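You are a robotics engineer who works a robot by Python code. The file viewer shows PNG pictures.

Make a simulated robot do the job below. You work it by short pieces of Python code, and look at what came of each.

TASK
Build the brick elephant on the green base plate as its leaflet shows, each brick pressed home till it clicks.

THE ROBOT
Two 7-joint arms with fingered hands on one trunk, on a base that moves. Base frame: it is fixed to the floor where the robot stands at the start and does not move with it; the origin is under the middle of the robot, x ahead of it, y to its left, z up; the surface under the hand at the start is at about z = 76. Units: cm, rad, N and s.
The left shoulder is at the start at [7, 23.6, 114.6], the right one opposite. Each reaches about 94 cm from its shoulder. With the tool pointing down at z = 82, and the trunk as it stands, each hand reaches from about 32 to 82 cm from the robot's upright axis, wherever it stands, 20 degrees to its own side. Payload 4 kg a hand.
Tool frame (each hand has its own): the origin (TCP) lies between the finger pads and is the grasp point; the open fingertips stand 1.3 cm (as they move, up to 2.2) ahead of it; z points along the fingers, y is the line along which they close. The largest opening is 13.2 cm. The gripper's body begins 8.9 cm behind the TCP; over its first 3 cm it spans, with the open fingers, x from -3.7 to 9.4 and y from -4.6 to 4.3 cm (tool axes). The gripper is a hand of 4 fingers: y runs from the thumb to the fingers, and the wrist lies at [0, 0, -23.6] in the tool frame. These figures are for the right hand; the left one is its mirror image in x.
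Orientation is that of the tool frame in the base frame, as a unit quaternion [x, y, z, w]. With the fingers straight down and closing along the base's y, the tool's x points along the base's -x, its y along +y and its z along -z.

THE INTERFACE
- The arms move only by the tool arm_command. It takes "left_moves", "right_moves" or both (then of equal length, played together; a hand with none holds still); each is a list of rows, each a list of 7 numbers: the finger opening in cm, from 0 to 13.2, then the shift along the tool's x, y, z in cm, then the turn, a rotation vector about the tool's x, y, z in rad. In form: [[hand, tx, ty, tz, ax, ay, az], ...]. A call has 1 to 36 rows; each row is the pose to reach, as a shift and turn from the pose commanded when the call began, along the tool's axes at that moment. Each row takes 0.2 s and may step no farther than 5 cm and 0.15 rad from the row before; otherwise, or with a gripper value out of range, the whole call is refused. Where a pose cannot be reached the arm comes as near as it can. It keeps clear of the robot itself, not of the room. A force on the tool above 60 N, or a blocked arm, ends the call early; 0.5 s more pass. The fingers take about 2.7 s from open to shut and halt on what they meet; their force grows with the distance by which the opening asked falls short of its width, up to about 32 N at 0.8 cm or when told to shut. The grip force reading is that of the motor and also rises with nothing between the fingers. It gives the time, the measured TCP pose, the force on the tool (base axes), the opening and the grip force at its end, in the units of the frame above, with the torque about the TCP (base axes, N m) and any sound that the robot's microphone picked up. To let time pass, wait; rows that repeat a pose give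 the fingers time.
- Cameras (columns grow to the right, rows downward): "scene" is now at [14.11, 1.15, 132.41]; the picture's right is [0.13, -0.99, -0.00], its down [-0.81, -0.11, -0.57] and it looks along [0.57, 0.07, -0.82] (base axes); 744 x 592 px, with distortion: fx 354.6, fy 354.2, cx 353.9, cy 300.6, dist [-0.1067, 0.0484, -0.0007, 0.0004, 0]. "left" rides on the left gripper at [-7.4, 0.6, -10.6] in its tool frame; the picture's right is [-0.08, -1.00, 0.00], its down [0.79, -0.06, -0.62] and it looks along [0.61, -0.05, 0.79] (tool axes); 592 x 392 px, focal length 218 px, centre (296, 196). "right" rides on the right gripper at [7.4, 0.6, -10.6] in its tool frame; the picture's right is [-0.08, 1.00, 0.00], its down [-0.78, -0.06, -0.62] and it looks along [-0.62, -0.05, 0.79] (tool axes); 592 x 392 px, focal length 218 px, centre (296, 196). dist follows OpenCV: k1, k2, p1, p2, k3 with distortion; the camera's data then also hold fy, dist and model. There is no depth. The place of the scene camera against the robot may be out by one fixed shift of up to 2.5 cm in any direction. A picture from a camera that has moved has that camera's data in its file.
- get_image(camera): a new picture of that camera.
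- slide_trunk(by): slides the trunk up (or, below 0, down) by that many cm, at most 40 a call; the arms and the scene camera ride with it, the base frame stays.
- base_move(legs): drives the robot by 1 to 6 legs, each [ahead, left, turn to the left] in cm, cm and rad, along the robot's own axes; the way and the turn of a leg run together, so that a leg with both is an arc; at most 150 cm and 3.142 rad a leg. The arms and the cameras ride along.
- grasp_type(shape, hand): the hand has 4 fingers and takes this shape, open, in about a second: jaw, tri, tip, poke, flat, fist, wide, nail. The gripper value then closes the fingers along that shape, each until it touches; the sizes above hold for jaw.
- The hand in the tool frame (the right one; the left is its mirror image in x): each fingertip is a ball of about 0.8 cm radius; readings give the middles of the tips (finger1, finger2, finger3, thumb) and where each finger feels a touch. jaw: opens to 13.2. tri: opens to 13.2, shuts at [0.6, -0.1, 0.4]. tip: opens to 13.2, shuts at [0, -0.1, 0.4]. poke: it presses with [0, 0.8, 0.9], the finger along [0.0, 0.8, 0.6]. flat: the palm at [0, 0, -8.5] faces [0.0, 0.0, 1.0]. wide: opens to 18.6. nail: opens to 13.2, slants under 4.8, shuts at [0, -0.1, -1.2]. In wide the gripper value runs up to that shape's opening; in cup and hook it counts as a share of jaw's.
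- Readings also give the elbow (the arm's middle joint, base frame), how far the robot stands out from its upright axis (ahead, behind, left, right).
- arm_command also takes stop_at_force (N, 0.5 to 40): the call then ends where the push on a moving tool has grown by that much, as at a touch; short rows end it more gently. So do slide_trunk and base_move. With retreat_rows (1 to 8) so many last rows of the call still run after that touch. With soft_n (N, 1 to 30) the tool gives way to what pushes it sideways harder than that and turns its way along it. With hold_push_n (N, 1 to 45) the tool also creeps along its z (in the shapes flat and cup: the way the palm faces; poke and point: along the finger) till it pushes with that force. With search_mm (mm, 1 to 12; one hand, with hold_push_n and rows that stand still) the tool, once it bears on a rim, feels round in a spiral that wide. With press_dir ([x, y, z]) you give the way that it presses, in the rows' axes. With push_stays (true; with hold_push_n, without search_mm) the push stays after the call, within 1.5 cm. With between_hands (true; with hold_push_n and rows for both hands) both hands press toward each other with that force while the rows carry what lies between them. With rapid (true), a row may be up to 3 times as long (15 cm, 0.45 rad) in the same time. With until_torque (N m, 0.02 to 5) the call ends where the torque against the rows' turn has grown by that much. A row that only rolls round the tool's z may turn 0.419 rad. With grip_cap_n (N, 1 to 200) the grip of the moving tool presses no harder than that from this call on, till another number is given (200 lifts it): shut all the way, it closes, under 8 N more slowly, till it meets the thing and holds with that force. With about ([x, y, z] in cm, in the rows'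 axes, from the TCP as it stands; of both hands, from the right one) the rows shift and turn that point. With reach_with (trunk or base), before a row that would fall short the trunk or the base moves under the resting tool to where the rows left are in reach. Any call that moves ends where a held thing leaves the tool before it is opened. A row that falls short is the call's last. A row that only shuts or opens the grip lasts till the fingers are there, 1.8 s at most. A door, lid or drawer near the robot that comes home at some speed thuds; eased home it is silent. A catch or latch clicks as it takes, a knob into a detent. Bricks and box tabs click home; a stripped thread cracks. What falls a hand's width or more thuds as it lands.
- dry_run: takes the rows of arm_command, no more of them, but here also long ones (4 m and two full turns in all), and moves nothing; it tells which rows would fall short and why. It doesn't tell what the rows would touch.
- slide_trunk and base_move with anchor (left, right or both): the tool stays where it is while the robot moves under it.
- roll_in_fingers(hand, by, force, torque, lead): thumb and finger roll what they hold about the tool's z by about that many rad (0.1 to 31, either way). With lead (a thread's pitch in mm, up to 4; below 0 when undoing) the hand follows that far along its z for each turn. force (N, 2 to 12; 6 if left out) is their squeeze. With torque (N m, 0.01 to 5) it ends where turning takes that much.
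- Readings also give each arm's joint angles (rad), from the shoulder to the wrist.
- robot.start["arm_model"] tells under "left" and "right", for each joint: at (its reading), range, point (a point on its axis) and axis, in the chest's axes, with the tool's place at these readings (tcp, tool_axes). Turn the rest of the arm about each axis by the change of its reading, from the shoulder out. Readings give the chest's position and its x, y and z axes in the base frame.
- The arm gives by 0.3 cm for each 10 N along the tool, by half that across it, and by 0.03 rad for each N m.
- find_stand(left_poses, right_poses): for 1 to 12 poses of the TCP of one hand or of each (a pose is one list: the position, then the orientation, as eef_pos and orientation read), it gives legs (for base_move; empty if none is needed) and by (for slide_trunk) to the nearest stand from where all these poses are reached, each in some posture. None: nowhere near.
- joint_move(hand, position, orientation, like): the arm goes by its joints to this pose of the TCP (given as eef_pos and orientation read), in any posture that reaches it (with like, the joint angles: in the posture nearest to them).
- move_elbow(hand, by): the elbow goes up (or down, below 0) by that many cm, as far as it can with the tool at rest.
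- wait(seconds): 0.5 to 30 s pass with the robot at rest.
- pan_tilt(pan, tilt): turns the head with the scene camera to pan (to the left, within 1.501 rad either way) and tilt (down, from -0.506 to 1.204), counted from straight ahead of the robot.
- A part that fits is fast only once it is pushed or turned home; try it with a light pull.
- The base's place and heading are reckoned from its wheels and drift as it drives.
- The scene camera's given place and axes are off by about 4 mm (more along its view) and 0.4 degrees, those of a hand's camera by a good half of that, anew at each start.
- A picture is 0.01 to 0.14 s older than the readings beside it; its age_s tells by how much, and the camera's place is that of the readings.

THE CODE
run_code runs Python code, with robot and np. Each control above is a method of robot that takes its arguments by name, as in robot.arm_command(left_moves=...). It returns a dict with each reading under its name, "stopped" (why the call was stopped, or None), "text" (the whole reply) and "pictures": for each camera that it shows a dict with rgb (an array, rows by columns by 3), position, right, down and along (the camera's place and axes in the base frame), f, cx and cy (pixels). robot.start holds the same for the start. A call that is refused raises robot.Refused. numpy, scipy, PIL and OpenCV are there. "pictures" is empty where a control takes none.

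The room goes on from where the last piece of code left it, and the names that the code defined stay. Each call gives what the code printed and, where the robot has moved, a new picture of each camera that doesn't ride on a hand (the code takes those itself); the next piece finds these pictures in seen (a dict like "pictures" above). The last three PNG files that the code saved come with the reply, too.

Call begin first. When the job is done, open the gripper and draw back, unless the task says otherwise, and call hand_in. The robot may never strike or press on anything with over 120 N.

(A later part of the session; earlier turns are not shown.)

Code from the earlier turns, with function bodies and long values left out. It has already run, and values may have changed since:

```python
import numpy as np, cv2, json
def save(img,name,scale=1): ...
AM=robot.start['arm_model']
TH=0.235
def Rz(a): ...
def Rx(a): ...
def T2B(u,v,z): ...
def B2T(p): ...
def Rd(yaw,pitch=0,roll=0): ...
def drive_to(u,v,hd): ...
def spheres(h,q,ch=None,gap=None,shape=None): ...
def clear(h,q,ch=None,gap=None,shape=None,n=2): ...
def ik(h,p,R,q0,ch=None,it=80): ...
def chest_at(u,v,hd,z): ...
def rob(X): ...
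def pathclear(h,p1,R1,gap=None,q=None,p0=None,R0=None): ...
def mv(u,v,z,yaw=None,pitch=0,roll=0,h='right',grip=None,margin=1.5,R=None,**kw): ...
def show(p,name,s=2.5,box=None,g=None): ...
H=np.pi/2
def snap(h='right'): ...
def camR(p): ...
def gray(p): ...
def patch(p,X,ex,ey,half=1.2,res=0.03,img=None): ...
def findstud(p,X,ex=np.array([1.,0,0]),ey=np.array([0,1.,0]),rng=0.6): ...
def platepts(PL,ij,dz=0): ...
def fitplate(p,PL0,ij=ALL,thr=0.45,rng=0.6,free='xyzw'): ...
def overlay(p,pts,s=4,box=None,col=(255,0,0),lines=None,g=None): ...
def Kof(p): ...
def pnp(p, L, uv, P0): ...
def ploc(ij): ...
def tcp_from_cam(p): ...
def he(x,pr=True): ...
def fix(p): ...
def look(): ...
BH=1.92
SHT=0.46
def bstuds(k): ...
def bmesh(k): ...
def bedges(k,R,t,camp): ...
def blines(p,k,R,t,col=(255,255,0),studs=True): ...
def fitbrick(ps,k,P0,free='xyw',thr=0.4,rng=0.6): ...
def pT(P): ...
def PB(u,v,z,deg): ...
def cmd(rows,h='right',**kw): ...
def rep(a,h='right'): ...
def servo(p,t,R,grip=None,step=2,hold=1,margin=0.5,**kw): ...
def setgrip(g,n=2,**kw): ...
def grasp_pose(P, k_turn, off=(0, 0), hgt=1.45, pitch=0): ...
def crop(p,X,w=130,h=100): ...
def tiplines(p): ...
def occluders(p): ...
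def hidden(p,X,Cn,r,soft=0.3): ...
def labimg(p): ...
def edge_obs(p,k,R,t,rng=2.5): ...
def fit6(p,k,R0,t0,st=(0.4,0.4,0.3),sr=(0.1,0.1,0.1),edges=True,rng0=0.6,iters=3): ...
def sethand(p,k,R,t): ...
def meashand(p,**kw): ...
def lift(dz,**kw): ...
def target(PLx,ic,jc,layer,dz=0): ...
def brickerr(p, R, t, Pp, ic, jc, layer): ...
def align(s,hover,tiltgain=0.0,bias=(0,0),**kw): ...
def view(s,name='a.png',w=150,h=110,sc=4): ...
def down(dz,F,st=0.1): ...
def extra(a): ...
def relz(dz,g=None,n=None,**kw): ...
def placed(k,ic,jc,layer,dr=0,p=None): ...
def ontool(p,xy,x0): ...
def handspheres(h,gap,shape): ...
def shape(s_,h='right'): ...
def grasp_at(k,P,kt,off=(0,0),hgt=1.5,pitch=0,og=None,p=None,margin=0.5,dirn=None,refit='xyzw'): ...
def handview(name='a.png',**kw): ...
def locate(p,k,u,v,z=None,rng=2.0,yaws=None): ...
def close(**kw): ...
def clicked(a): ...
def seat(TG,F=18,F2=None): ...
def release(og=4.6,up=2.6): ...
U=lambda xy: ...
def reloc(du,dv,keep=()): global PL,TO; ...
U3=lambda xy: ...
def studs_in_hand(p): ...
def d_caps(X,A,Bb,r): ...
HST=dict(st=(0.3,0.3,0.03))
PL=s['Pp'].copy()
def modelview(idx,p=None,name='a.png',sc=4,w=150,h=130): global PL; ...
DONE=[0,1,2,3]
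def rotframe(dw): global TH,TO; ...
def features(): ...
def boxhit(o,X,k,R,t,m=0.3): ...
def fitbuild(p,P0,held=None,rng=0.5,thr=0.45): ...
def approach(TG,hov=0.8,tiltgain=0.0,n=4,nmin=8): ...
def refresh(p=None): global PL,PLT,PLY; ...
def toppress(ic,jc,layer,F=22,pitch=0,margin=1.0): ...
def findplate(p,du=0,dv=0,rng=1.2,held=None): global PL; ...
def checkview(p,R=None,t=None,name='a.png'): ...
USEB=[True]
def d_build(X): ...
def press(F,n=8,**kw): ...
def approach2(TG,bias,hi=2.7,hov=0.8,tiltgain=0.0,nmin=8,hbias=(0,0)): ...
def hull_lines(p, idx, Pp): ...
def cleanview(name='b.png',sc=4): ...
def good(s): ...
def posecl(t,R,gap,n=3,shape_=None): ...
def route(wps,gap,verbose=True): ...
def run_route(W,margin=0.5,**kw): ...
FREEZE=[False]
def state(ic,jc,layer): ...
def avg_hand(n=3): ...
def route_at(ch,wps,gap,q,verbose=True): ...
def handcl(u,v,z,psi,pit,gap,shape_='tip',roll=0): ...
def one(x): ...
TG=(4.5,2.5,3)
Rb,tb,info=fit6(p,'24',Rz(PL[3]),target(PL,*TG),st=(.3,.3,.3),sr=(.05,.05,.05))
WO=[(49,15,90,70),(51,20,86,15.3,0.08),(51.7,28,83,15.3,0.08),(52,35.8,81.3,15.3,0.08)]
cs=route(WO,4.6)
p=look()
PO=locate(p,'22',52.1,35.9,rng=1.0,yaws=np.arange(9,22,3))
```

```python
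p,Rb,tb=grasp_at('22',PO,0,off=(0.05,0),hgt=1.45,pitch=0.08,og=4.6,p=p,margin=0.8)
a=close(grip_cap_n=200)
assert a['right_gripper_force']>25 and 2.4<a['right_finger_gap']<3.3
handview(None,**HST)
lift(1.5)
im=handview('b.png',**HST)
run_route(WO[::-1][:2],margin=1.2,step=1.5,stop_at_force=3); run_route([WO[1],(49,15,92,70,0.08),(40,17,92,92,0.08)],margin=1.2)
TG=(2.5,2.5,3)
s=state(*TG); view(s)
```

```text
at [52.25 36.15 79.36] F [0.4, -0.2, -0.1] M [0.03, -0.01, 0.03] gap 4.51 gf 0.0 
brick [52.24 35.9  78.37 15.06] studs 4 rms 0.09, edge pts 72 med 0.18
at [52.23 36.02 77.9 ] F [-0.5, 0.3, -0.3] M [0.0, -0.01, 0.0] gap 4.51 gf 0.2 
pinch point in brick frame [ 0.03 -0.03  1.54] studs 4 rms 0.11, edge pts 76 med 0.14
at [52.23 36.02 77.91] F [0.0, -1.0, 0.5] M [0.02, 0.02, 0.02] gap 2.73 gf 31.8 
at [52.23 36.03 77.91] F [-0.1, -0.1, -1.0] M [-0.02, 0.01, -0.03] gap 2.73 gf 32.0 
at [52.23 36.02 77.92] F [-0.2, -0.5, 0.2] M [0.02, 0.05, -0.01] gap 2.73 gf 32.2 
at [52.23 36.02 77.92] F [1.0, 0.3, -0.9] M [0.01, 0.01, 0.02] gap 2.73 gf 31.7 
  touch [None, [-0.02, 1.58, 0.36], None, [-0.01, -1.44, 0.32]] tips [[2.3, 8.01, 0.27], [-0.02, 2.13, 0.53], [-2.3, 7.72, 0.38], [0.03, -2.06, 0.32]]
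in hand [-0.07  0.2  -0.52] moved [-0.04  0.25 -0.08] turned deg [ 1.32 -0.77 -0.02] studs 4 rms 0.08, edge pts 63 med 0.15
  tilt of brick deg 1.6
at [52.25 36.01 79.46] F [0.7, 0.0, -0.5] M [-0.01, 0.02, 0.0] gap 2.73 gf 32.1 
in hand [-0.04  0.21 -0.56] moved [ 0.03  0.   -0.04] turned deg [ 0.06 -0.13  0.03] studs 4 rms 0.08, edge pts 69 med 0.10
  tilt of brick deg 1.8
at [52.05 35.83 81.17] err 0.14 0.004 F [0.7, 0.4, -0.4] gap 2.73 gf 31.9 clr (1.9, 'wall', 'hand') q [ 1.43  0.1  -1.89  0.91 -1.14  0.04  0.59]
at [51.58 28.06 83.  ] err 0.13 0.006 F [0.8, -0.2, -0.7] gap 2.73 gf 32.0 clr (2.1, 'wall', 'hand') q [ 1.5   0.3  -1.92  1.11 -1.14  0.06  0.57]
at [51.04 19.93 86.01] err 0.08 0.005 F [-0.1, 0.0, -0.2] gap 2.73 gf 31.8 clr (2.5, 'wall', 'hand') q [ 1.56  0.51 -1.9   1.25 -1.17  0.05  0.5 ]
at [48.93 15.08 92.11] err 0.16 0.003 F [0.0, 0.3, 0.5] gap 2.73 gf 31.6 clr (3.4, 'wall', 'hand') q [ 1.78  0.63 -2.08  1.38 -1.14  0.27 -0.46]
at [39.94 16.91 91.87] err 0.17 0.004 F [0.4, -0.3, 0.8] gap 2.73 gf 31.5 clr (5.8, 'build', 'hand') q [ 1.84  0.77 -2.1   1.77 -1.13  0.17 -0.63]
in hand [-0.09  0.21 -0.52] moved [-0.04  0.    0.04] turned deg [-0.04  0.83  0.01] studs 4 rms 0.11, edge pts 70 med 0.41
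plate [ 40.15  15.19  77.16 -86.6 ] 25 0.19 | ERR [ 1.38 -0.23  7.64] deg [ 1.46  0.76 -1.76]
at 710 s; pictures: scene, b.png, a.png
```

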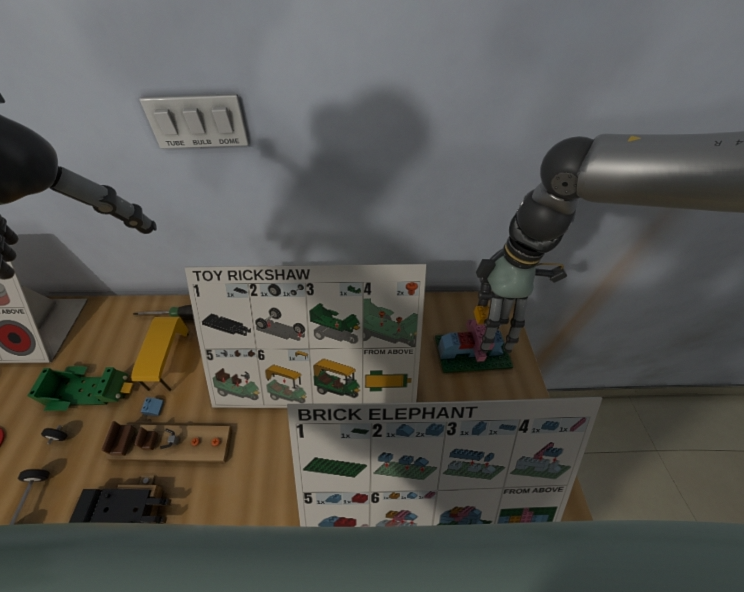

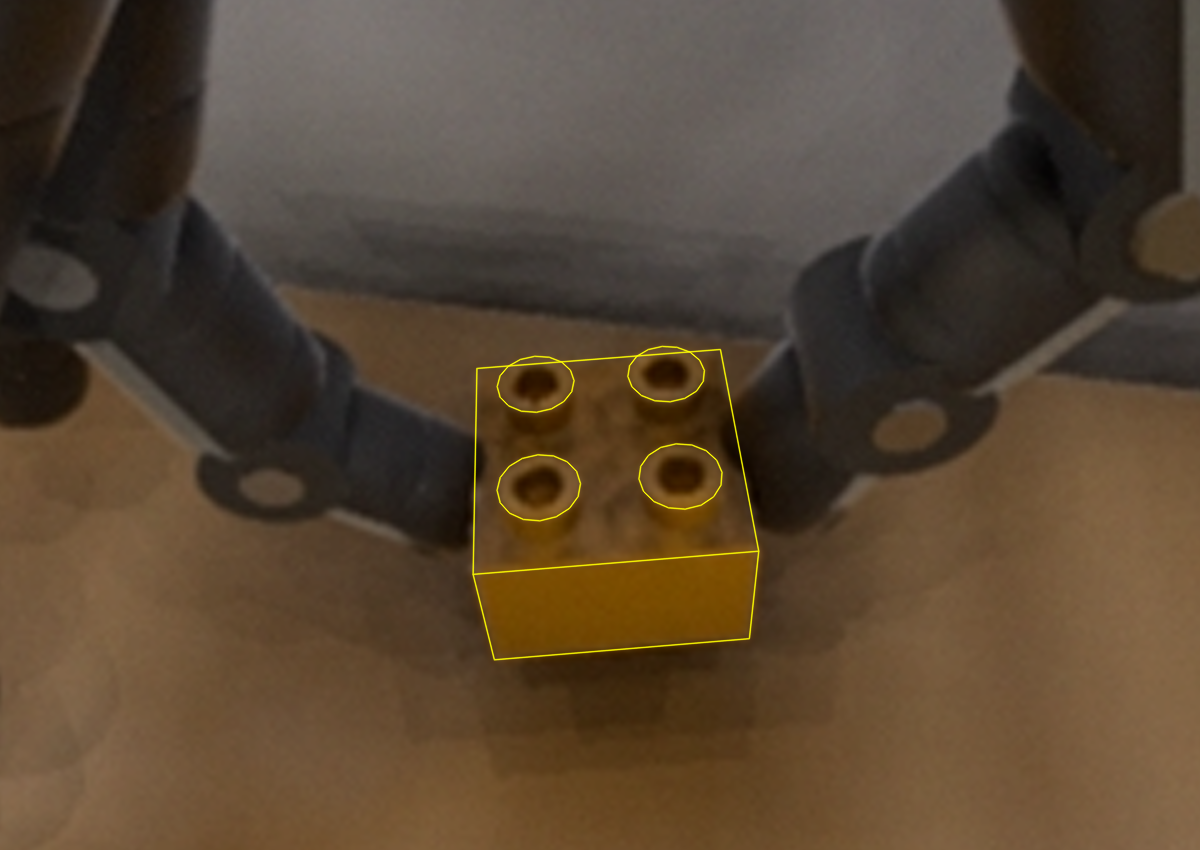

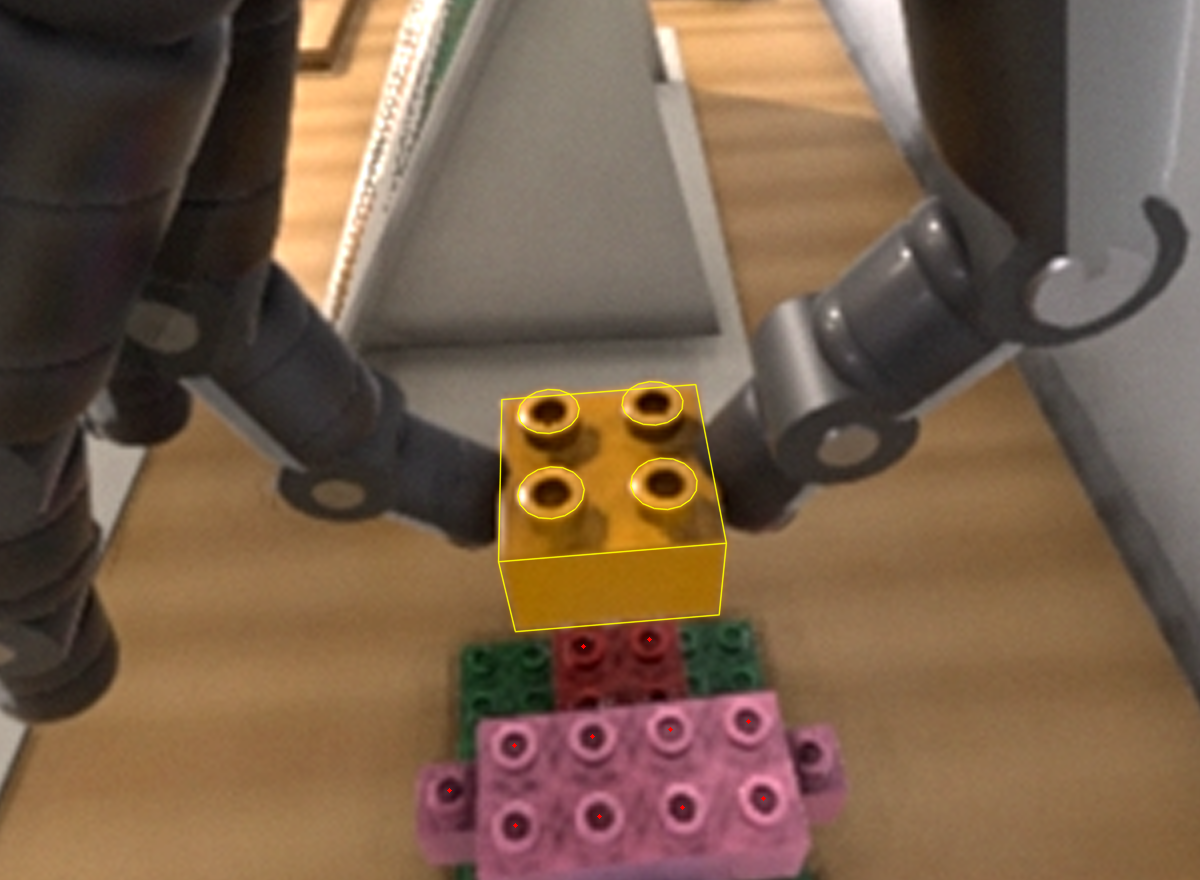

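```python
USEB[0]=False
align(s,4.0,0.5,bias=(-0.25,0),stop_at_force=3); avg_hand(); FREEZE[0]=True
s=approach2(TG,(-0.25,0),hbias=(-0.04,0))
view(s)
```

```text
at [40.34 18.64 88.28] F [0.0, -0.7, 0.1] M [0.0, 0.03, 0.01] gap 2.73 gf 32.0 
in hand [-0.07  0.2  -0.54] moved [ 0.01 -0.   -0.01] turned deg [ 0.12  0.32 -0.02] studs 4 rms 0.14, edge pts 69 med 0.28
in hand [-0.07  0.2  -0.54] moved [ 0.    0.   -0.01] turned deg [-0.06 -0.01  0.01] studs 4 rms 0.13, edge pts 69 med 0.25
in hand [-0.07  0.2  -0.54] moved [ 0. -0. -0.] turned deg [ 0.04 -0.04 -0.01] studs 4 rms 0.12, edge pts 69 med 0.33
plate [ 40.18  15.25  77.15 -86.56] 19 0.16 | ERR [-0.19  0.06  3.96] deg [ 1.23 -0.24  0.37]
at [40.15 18.58 87.09] F [0.9, 0.8, -0.2] M [-0.01, 0.01, 0.01] gap 2.73 gf 32.5 
plate [ 40.22  15.19  77.13 -86.66] 19 0.22 | ERR [-0.2  -0.01  2.83] deg [ 1.23 -0.3  -0.14]
at [40.24 18.65 85.04] F [0.5, -0.7, 0.3] M [-0.01, 0.02, 0.02] gap 2.73 gf 31.9 
plate [ 40.2   15.22  77.1  -86.66] 21 0.21 | ERR [-0.22 -0.02  0.84] deg [ 1.15 -0.36 -0.12]
at [40.1  18.65 85.1 ] F [-0.5, -0.5, -0.3] M [-0.02, -0.01, 0.0] gap 2.73 gf 32.3 
plate [ 40.13  15.25  77.13 -86.6 ] 21 0.23 | ERR [-0.15 -0.04  0.85] deg [ 1.26 -0.36 -0.15]
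at [40.06 18.6  85.07] F [0.7, 0.2, 0.0] M [-0.01, 0.0, -0.04] gap 2.73 gf 32.0 
plate [ 40.2   15.29  77.2  -86.55] 19 0.24 | ERR [-0.01  0.03  0.75] deg [ 1.22 -0.32  0.33]
at 716 s; pictures: scene, a.png
```

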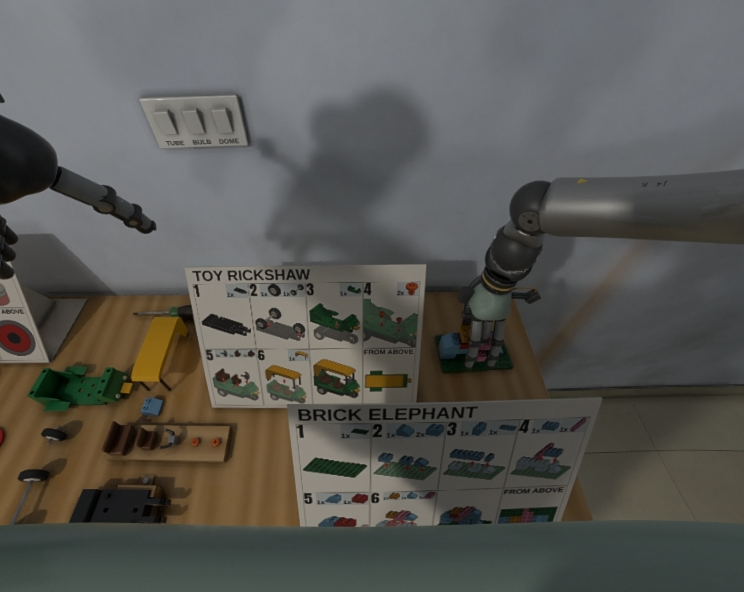

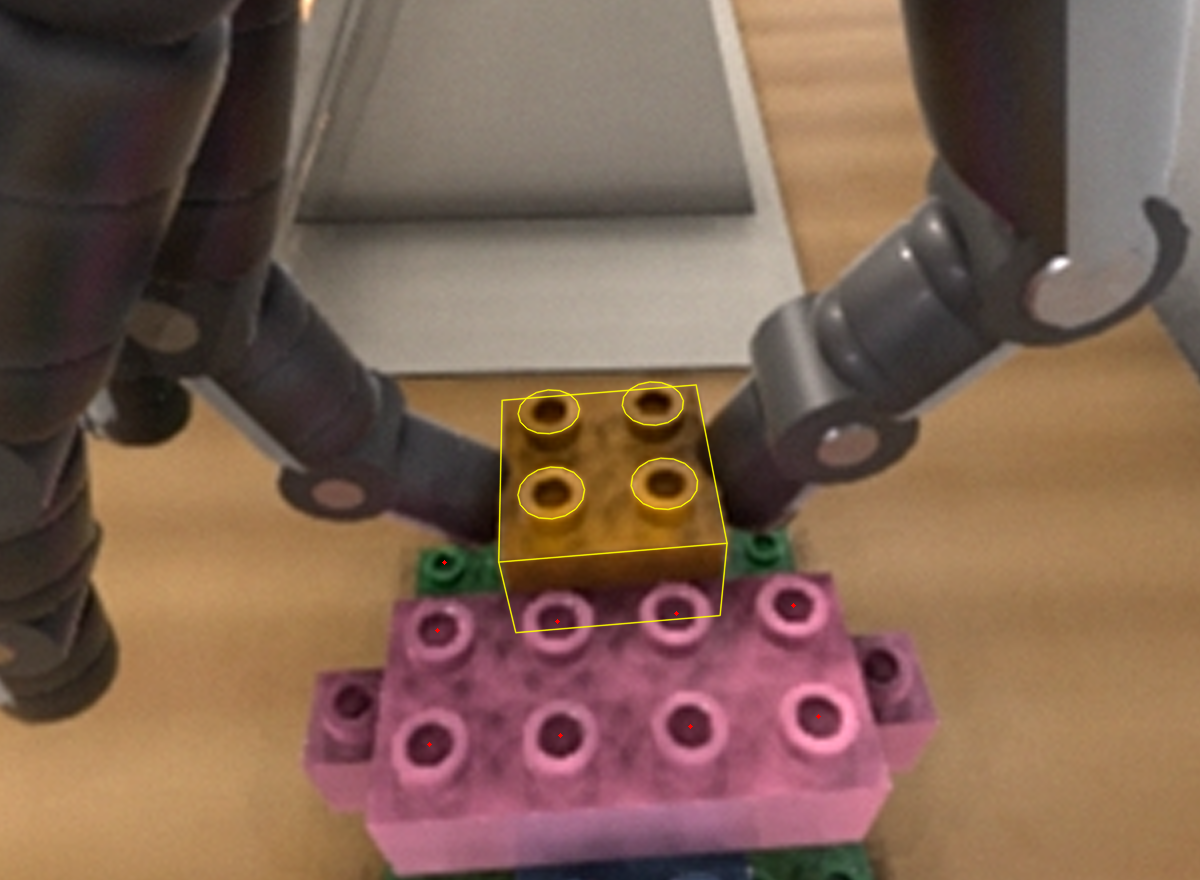

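```python
s,c=seat(TG,19,24)
print('click',c); view(s)
FREEZE[0]=False
if c:
    USEB[0]=False; release(); DONE.append(11); USEB[0]=True
    mv(40,15,92,H,margin=0.3); im=cleanview()
```

```text
at [40.08 18.44 84.53] F [1.1, -0.4, -0.1] M [0.01, -0.02, -0.02] gap 2.73 gf 32.2 STOP: stopped in row 9 (right hand): the force on the tool changed by as much as was asked; the commanded pose now lies on the row's line, as far along as the tool got
plate [ 40.22  15.22  77.15 -86.28] 20 0.23 | ERR [-0.06 -0.02  0.27] deg [ 1.1  -0.29 -0.04]
at [40.33 18.43 83.98] F [-1.2, -3.9, 17.4] M [-0.03, 0.06, -0.03] gap 2.9 gf 32.4 
  > heard: click
  meanF [-1.48, -2.76, 14.35] touch [None, [-0.03, 1.85, 0.44], None, [0.01, -1.44, 0.21]]
plate [ 40.25  15.25  77.11 -86.25] 18 0.23 | ERR [-0.06  0.11 -0.23] deg [ 1.19 -0.26 -0.1 ]
click True
at [40.22 18.46 84.14] F [0.8, -1.3, 2.7] M [-0.01, 0.04, -0.03] gap 2.88 gf 32.3 
at [40.19 18.61 83.96] F [-0.1, 1.0, -0.2] M [-0.02, 0.03, 0.01] gap 4.61 gf 0.1 
at [40.26 18.42 86.52] F [0.3, 0.3, -0.2] M [0.01, 0.01, 0.02] gap 4.61 gf 0.1 
at [39.95 14.98 92.14] err 0.15 0.004 F [0.8, -0.5, -0.7] gap 4.61 gf 0.1 clr (1.8, 'build', 'hand') q [ 1.83  0.77 -2.09  1.76 -1.21  0.12 -0.6 ]
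plate [ 40.17  15.24  77.13 -86.24] 35 0.26
at 725 s; pictures: scene, a.png, b.png
```

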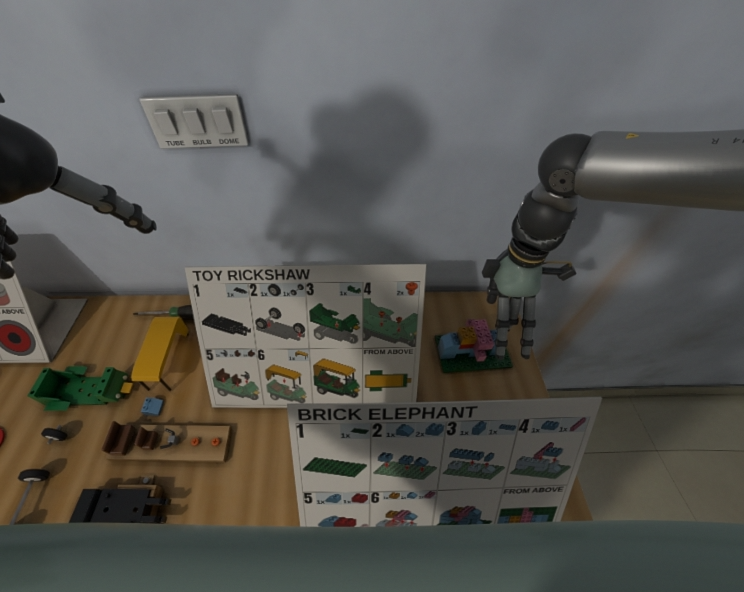

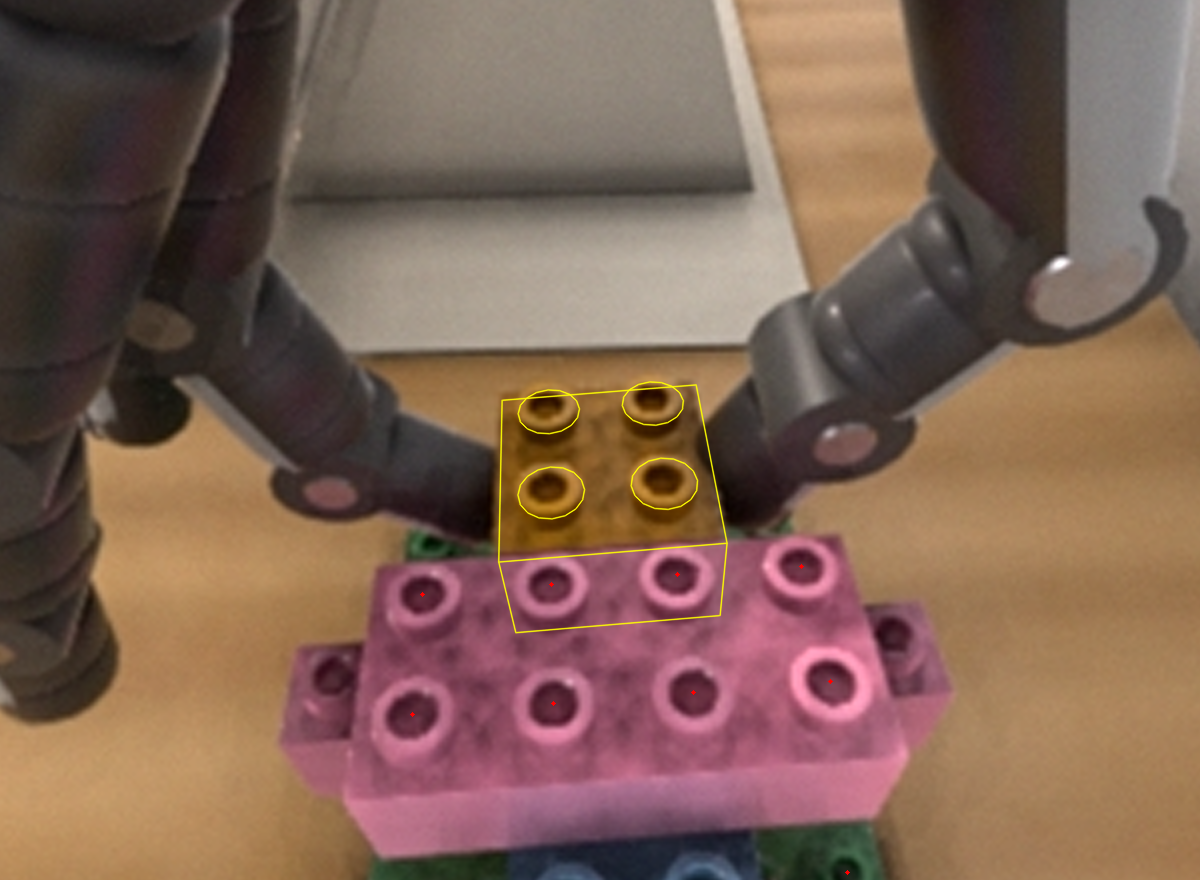

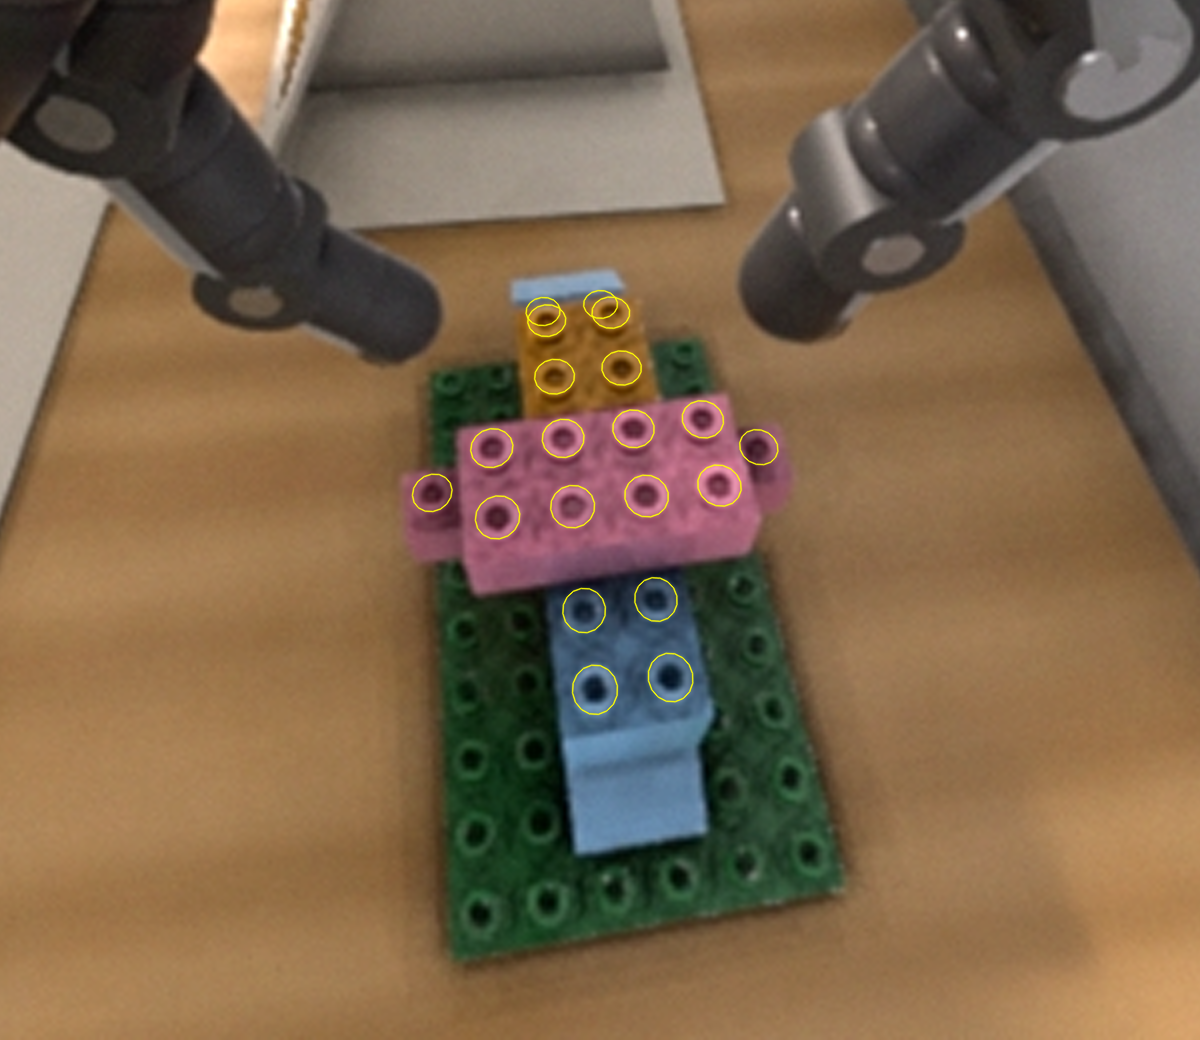

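```python
mv(38,14,114,H); mv(28,22,117,H)
drive_to(-15,88,0)
print(np.round(AM['right']['range'],2))
def best_over(u,v,z,psi,gap,shape_,pits=(0,),rolls=(0,)):
    return sorted([(handcl(u,v,z,psi,pi,gap,shape_,ro),pi,ro) for pi in pits for ro in rolls],reverse=True)[0]
for shp_,psi in (('jaw',0),('jaw',180),('tri',180),('tri',0),('tip',180)):
    for gap in (0.5,3,4.6):
        out=[]
        for vb in (86.9,84,81,79.4):   # pushing ball centre
            vt=vb-(gap/2+0.85)
            out.append(max((handcl(u,vt,77.75,psi,0,gap,shp_),float(u)) for u in (26.5,26.8)))
        print(shp_,psi,gap,out)
```

```text
at [ 38.2   13.97 113.92] err 0.22 0.005 F [-0.8, 1.0, 0.2] gap 4.56 gf 0.0 clr (7.5, 'build', 'hand') q [ 2.43  0.71 -2.26  1.83 -1.35  0.58 -0.62]
at [ 27.85  22.01 116.8 ] err 0.25 0.006 F [0.5, -0.7, 0.6] gap 4.56 gf 0.0 clr (13.4, 'elcard', 'hand') q [ 2.58  0.72 -2.1   2.21 -1.3   0.68 -0.2 ]
base T [-14.93  87.26   0.  ] 0.0010856738414172784 None
[[-1.15  2.97]
 [-0.4   2.57]
 [-2.57  2.57]
 [ 0.03  2.51]
 [-1.47  1.47]
 [-2.01  2.01]
 [-3.    3.  ]]
jaw 0 0.5 [((0.05, 'body'), 26.8), ((0.43, 'canopy'), 26.5), ((0.4, 'canopy'), 26.5), ((0.4, 'canopy'), 26.5)]
jaw 0 3 [((0.45, 'tray'), 26.5), ((0.4, 'canopy'), 26.5), ((0.4, 'canopy'), 26.5), ((0.4, 'canopy'), 26.5)]
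jaw 0 4.6 [((0.45, 'tray'), 26.5), ((0.4, 'canopy'), 26.5), ((0.4, 'canopy'), 26.5), ((0.4, 'canopy'), 26.5)]
jaw 180 0.5 [((0.36, 'body'), 26.5), ((0.45, 'tray'), 26.5), ((0.75, 'tray'), 26.8), ((0.75, 'tray'), 26.8)]
jaw 180 3 [((0.45, 'tray'), 26.5), ((0.75, 'tray'), 26.8), ((0.75, 'tray'), 26.8), ((0.4, 'rickcard'), 26.5)]
jaw 180 4.6 [((0.49, 'canopy'), 26.8), ((0.75, 'tray'), 26.8), ((0.48, 'rickcard'), 26.8), ((-0.36, 'rickcard'), 26.5)]
tri 180 0.5 [((0.36, 'body'), 26.5), ((0.61, 'canopy'), 26.5), ((0.96, 'tray'), 26.8), ((0.96, 'tray'), 26.8)]
tri 180 3 [((0.5, 'canopy'), 26.5), ((0.96, 'tray'), 26.8), ((0.96, 'tray'), 26.8), ((0.4, 'rickcard'), 26.5)]
tri 180 4.6 [((0.7, 'tray'), 26.5), ((0.96, 'tray'), 26.8), ((0.67, 'rickcard'), 26.5), ((-0.36, 'rickcard'), 26.5)]
tri 0 0.5 [((-2.4, 'body'), 26.5), ((-2.25, 'body'), 26.5), ((0.25, 'body'), 26.5), ((0.4, 'canopy'), 26.5)]
tri 0 3 [((-2.4, 'body'), 26.5), ((-1.4, 'body'), 26.8), ((0.4, 'canopy'), 26.5), ((0.4, 'canopy'), 26.5)]
tri 0 4.6 [((-2.4, 'body'), 26.5), ((-0.6, 'body'), 26.8), ((0.4, 'canopy'), 26.5), ((0.4, 'canopy'), 26.5)]
tip 180 0.5 [((0.36, 'body'), 26.5), ((0.65, 'rickcard'), 26.8), ((-1.07, 'rickcard'), 26.8), ((-1.07, 'rickcard'), 26.8)]
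tip 180 3 [((0.77, 'body'), 26.8), ((-0.6, 'rickcard'), 26.8), ((-1.07, 'rickcard'), 26.8), ((-1.07, 'rickcard'), 26.8)]
tip 180 4.6 [((0.96, 'tray'), 26.8), ((-1.07, 'rickcard'), 26.8), ((-1.07, 'rickcard'), 26.8), ((-1.07, 'rickcard'), 26.8)]
at 731 s; pictures: scene
```

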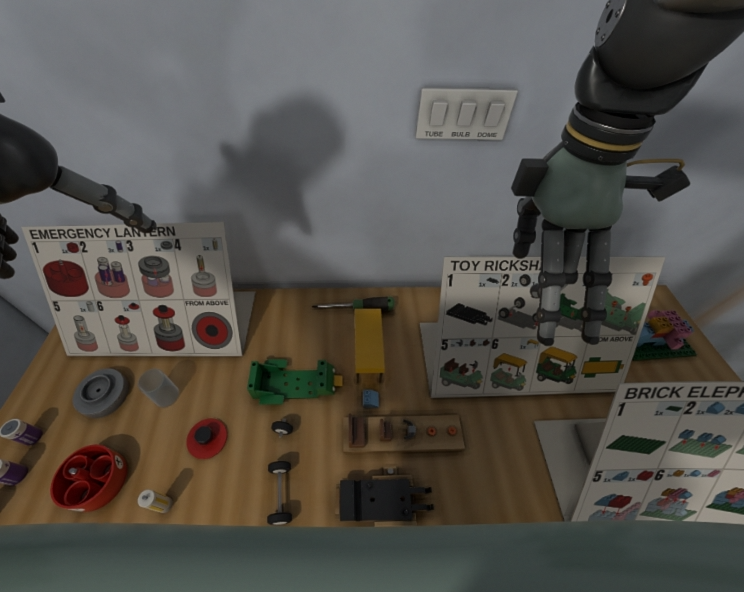

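```python
drive_to(-15,98,0)
mv(27,80,113,H)
a=shape('tri'); a=setgrip(3.0,2); print(a['right_fingertips'])
mv(27,84,108,np.radians(135)); mv(26.8,84.6,94,np.radians(180))
p=look(); P1=locate(p,'sl',26.8,84,rng=1.8,yaws=np.arange(258,282,3))
print(p['tips'])
L=[(np.array([T2B(22.9,v,78) for v in np.linspace(66.3,89.2,10)]),(255,0,0)),(np.array([T2B(46.1,81.2,83.3),T2B(30.3,81.2,82.4),T2B(30.3,87.3,82.4)]),(0,0,255)),(np.array([T2B(26.9,60,76),T2B(26.9,71.2,76),T2B(35,71.2,91)]),(0,255,0)),(np.array([T2B(27.4,100,81.5),T2B(27.4,91.3,81.5),T2B(34.2,91.3,81.5)]),(255,0,255))]
save(overlay(p,[],2.5,None,lines=L+blines(p,'sl',Rz(P1[3]),P1[:3])),'a.png')
```

```text
base T [-15.2  98.1   0. ] 0.005085673841417282 None
at [ 26.96  79.83 112.94] err 0.19 0.003 F [-0.2, -0.1, -0.4] gap 4.56 gf 0.1 clr (16.2, 'rickcard', 'hand') q [ 2.46  0.66 -2.1   2.2  -1.23  0.58 -0.12]
at [ 26.95  79.81 112.94] F [0.0, 0.1, 0.9] M [0.01, -0.06, 0.01] gap 3.16 gf 0.2 
[[2.28, 2.3, 0.53], [-0.02, 2.33, 0.43], [-2.28, 10.1, -1.09], [0.0, -2.48, 0.33]]
at [ 27.04  84.13 107.96] err 0.14 0.003 F [0.2, 0.5, 0.5] gap 3.09 gf 0.1 clr (16.7, 'rickcard', 'hand') q [ 2.37  0.54 -2.14  2.2  -1.08  0.48 -0.77]
at [26.93 84.48 94.06] err 0.19 0.004 F [-0.3, 0.3, -1.2] gap 3.09 gf 0.0 clr (10.4, 'canopy', 'hand') q [ 2.05  0.46 -2.24  2.17 -0.97  0.12 -1.54]
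located sl [ 26.72  84.25  78.54 269.26] score 0.65 studs 2 rms 0.06, edge pts 91 med 0.10
[[ 2.28  2.3   0.53]
 [-0.02  2.33  0.43]
 [-2.28 10.1  -1.09]
 [ 0.   -2.48  0.33]]
at 741 s; pictures: scene, a.png
```

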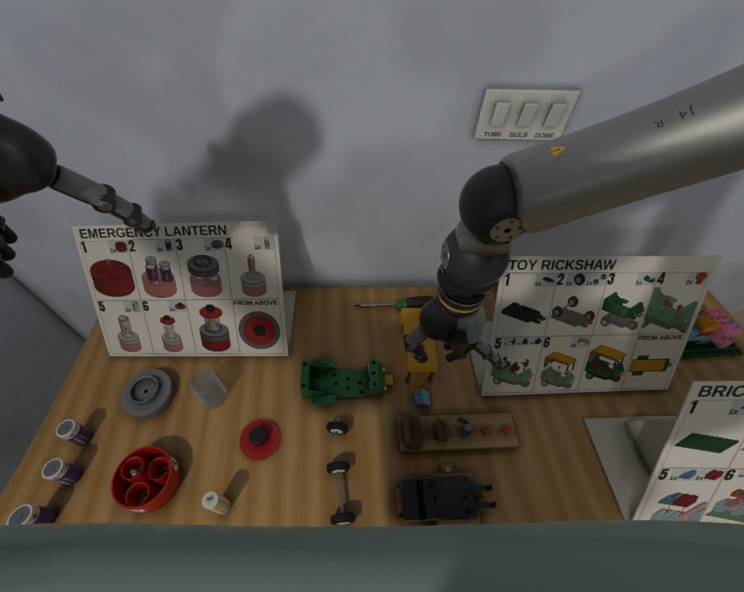

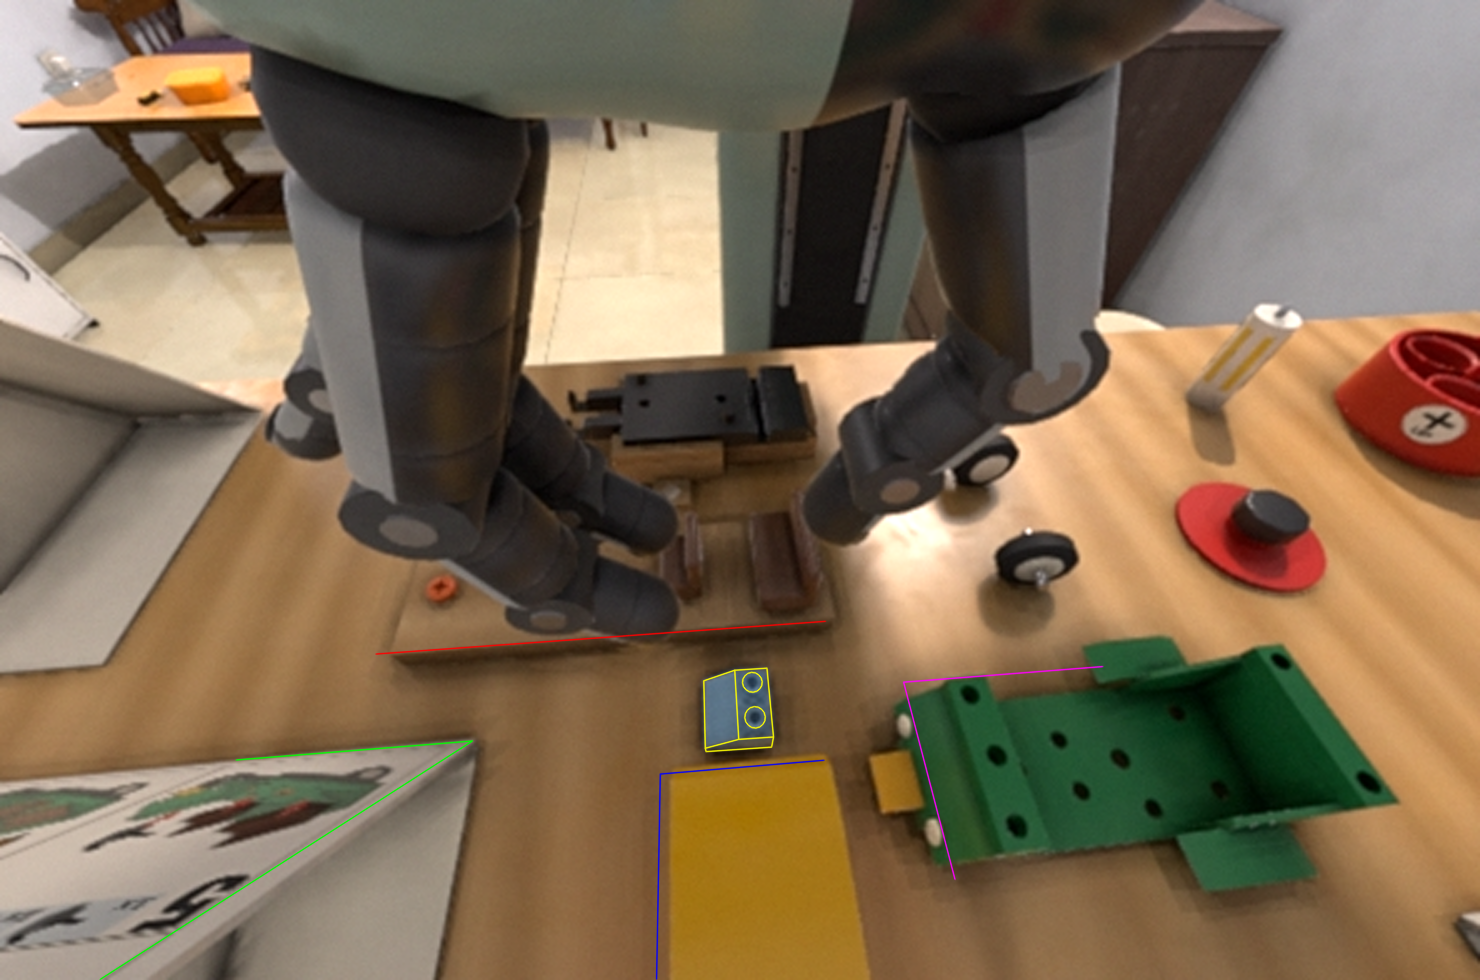

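```python
reloc(*(pT(P1)[:2]-[26.84,83.97])); print(pT(P1))
THB=np.array([0,-2.48,0.33])
def ballpose(u,v,z,psi,roll=0,pit=0):
    R=Rd(np.radians(psi),pit,roll); return np.array([u,v,z])-R@THB
for (u,v) in ((26.55,87),(26.55,86),(26.6,85),(26.8,84),(27.05,83),(27.3,82),(27.5,81),(27.7,80),(27.8,79.5)):
    res=[]
    for psi in (170,180,190,200):
        for ro in (0,0.1,0.2,0.3,0.4):
            for pit in (0,0.1,-0.1):
                t=ballpose(u,v,77.35,psi,ro,pit); res.append((handcl(*t,psi,pit,3.1,'tri',ro),psi,ro,pit))
    res.sort(reverse=True)
    print((u,v),res[0],[ (r[0],r[2]) for r in res if r[1]==180 and r[3]==0])
for (u,v) in ((27.5,77.5),(28,77.5),(28.5,77.5),(28,76.8),(28,78.2)):
    print((u,v),[(pit,handcl(u,v+0.25,77.9,-90,pit,4.2,'tip')) for pit in (0,-0.15,-0.3)])
```

```text
[ 26.84  83.97  78.54 269.26]
(26.55, 87) ((0.65, 'canopy'), 180, 0.1, -0.1) [((0.45, 'canopy'), 0), ((0.36, 'body'), 0.1), ((-0.03, 'body'), 0.2), ((-0.22, 'body'), 0.3), ((-0.25, 'body'), 0.4)]
(26.55, 86) ((0.7, 'canopy'), 180, 0.2, -0.1) [((0.6, 'canopy'), 0.1), ((0.6, 'canopy'), 0), ((0.56, 'canopy'), 0.2), ((0.4, 'body'), 0.3), ((0.11, 'body'), 0.4)]
(26.6, 85) ((0.95, 'canopy'), 180, 0.2, -0.1) [((0.91, 'canopy'), 0.1), ((0.87, 'canopy'), 0.2), ((0.81, 'canopy'), 0.3), ((0.75, 'tray'), 0), ((0.69, 'canopy'), 0.4)]
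(26.8, 84) ((1.54, 'canopy'), 180, 0.2, -0.1) [((1.54, 'canopy'), 0.1), ((1.49, 'canopy'), 0.2), ((1.4, 'canopy'), 0.3), ((1.26, 'canopy'), 0.4), ((0.93, 'tray'), 0)]
(27.05, 83) ((2.25, 'canopy'), 180, 0.3, -0.1) [((2.15, 'canopy'), 0.3), ((2.15, 'canopy'), 0.2), ((2.05, 'canopy'), 0.4), ((1.9, 'tray'), 0.1), ((1.16, 'tray'), 0)]
(27.3, 82) ((2.03, 'canopy'), 190, 0.4, 0.1) [((1.9, 'canopy'), 0.4), ((1.9, 'canopy'), 0.3), ((1.9, 'canopy'), 0.2), ((1.9, 'canopy'), 0.1), ((1.39, 'tray'), 0)]
(27.5, 81) ((1.85, 'canopy'), 190, 0.4, 0) [((1.7, 'canopy'), 0.4), ((1.7, 'canopy'), 0.3), ((1.7, 'canopy'), 0.2), ((1.65, 'rickcard'), 0.1), ((1.05, 'rickcard'), 0)]
(27.7, 80) ((1.85, 'canopy'), 190, 0.4, -0.1) [((1.5, 'canopy'), 0.4), ((1.5, 'canopy'), 0.3), ((1.33, 'rickcard'), 0.2), ((0.65, 'rickcard'), 0.1), ((0.04, 'rickcard'), 0)]
(27.8, 79.5) ((1.78, 'canopy'), 190, 0.3, -0.1) [((1.4, 'canopy'), 0.4), ((1.4, 'canopy'), 0.3), ((0.84, 'rickcard'), 0.2), ((0.15, 'rickcard'), 0.1), ((-0.47, 'rickcard'), 0)]
(27.5, 77.5) [(0, (-0.25, 'tray')), (-0.15, (-0.29, 'tray')), (-0.3, (-0.41, 'tray'))]
(28, 77.5) [(0, (0.05, 'canopy')), (-0.15, (0.07, 'tray')), (-0.3, (-0.0, 'tray'))]
(28.5, 77.5) [(0, (0.05, 'canopy')), (-0.15, (0.49, 'canopy')), (-0.3, (0.46, 'tray'))]
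(28, 76.8) [(0, (0.1, 'tray')), (-0.15, (0.07, 'tray')), (-0.3, (-0.0, 'tray'))]
(28, 78.2) [(0, (-0.65, 'canopy')), (-0.15, (-0.21, 'canopy')), (-0.3, (-0.0, 'tray'))]
at 741 s; pictures: none, as the robot has not moved
```

```python
print([(psi,pit,handcl(29.3,77.4,77.9,psi,pit,4.2,'tip')) for psi in (-90,-100,-110) for pit in (0,-0.15)])
GOAL=T2B(29.4,77.0,78.46); GYAW=-97
def pushplan(P,psi,roll,pit=0,back=0.25):
    ex=Rz(P[3])@[1,0,0]; ey=Rz(P[3])@[0,1,0]; com=P[:3]-0.25*ex; d=GOAL-P[:3]; d[2]=0; dist=np.linalg.norm(d); d/=dist
    ye=np.radians(((pT(P)[3]-GYAW+180)%360)-180)   # >0: must turn clockwise -> contact further to the brick's left (+ey)
    off=np.clip(-1.35*(d@ey)/(d@ex)+1.5*ye,-1.0,1.0)
    ball=P[:3]+ex*(-1.6-0.85-back)+ey*off; ball[2]=P[2]-SHT-BH+1.25
    R=Rd(TH+np.radians(psi),pit,roll)
    return ball-R@THB,R,d,dist,off
t,R,d,dist,off=pushplan(P1,180,0.05,-0.05,back=0.45); print(B2T(t),off,posecl(t,R,3.1))
mv(*B2T(t+[0,0,7.5]),R=R,margin=1.0)
p=look(); P1=locate(p,'sl',26.84,83.97,rng=0.6,yaws=np.arange(264,276,3))
t,R,d,dist,off=pushplan(P1,180,0.05,-0.05,back=0.45)
a=servo(p,t+[0,0,2.6],R,step=0.7,stop_at_force=2,margin=0.3)
p=look(); P1=locate(p,'sl',26.84,83.97,rng=0.6,yaws=np.arange(264,276,3))
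save(overlay(p,[],2.5,None,lines=L[:0]+blines(p,'sl',Rz(P1[3]),P1[:3])),'a.png')
```

```text
[(-90, 0, (0.4, 'canopy')), (-90, -0.15, (0.84, 'canopy')), (-100, 0, (1.36, 'tray')), (-100, -0.15, (1.23, 'tray')), (-110, 0, (1.29, 'rickcard')), (-110, -0.15, (0.4, 'rickcard'))]
[26.5  84.41 77.86] -0.35185530381259833 ([(0.6, 'canopy', 'hand'), (0.9, 'body', 'hand'), (1.0, 'tray', 'hand')], 0.0, 0.0)
at [26.35 84.35 85.29] err 0.18 0.004 F [0.3, -0.5, -0.4] gap 3.09 gf 0.1 clr (2.3, 'canopy', 'hand') q [ 1.78  0.41 -2.22  2.09 -1.03 -0.15 -1.54]
located sl [ 26.87  83.99  78.57 268.87] score 0.62 studs 2 rms 0.09, edge pts 90 med 0.08
at [26.61 84.48 80.45] F [0.5, -0.4, 0.9] M [0.0, -0.03, -0.02] gap 3.09 gf 0.1 
located sl [ 26.82  84.03  78.43 268.86] score 0.65 studs 2 rms 0.24, edge pts 89 med 0.19
at 745 s; pictures: scene, a.png
```

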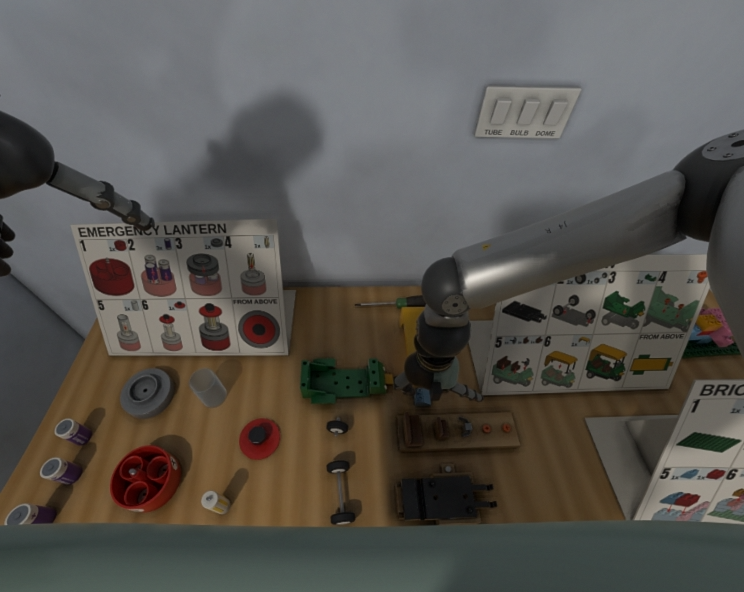

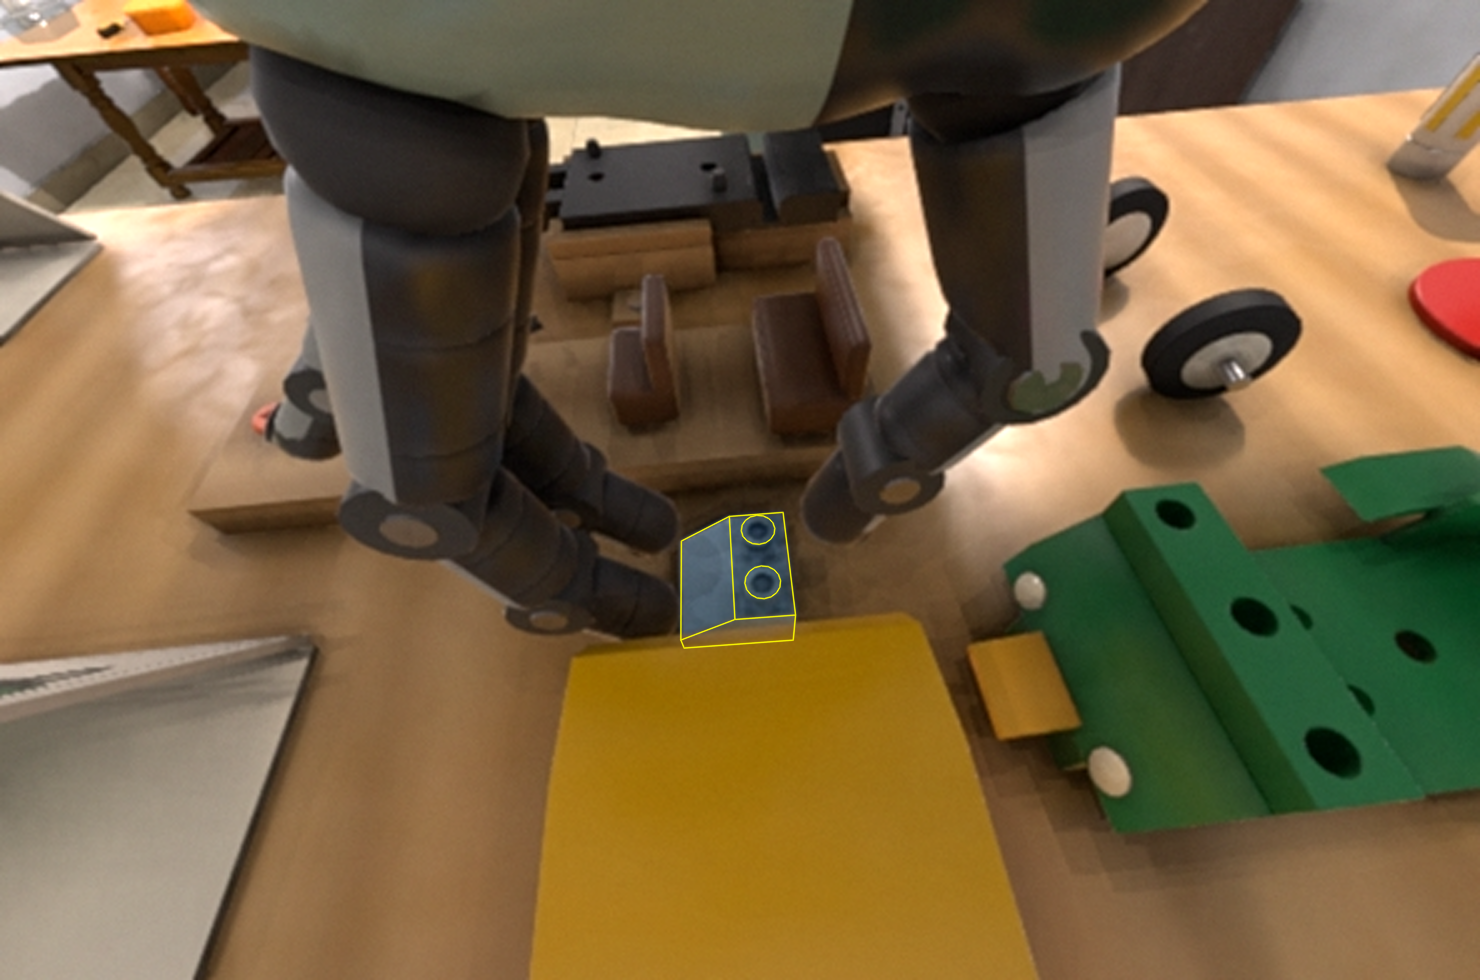

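```python
t,R,d,dist,off=pushplan(P1,180,0.05,-0.05,back=0.4)
a=servo(p,t,R,step=0.5,stop_at_force=2,margin=0.3)
assert not a['stopped']
p=look(); ball=p['tp']+p['tR']@THB; print('ball',B2T(ball))
save(overlay(p,[],2.5,None,lines=blines(p,'sl',Rz(P1[3]),P1[:3])),'b.png')
b0=t+R@THB
for (du,dv,psi,ro) in ((0.2,-1.9,180,0.12),(0.95,-4.4,184,0.25)):
    R=Rd(TH+np.radians(psi),-0.03,ro); bt=b0+Rz(TH)@[du,dv,0]
    a=servo(p,bt-R@THB,R,step=0.35,stop_at_force=2,margin=0.3); p=look(); print('ball',B2T(p['tp']+p['tR']@THB))
    if a['stopped']: break
P1=locate(p,'sl',27.75,80.0,rng=1.0,yaws=np.arange(245,290,3))
save(overlay(p,[],2.5,None,lines=blines(p,'sl',Rz(P1[3]),P1[:3])),'a.png')
```

```text
at [26.6  84.54 77.68] F [-0.4, -0.5, 0.5] M [0.01, 0.08, -0.05] gap 3.11 gf 0.1 
ball [26.49 87.   77.31]
at [26.7  82.53 77.89] F [-0.6, 0.3, -0.7] M [-0.02, -0.01, -0.01] gap 3.11 gf 0.1 
ball [26.69 85.06 77.3 ]
at [27.62 80.1  78.34] F [0.4, -0.7, -0.2] M [-0.01, 0.01, -0.02] gap 3.11 gf 0.1 
ball [27.49 82.45 77.4 ]
located sl [ 27.49  79.87  78.48 266.06] score 0.39 studs 1 rms 0.18, edge pts 69 med 0.16
at 750 s; pictures: scene, b.png, a.png
```

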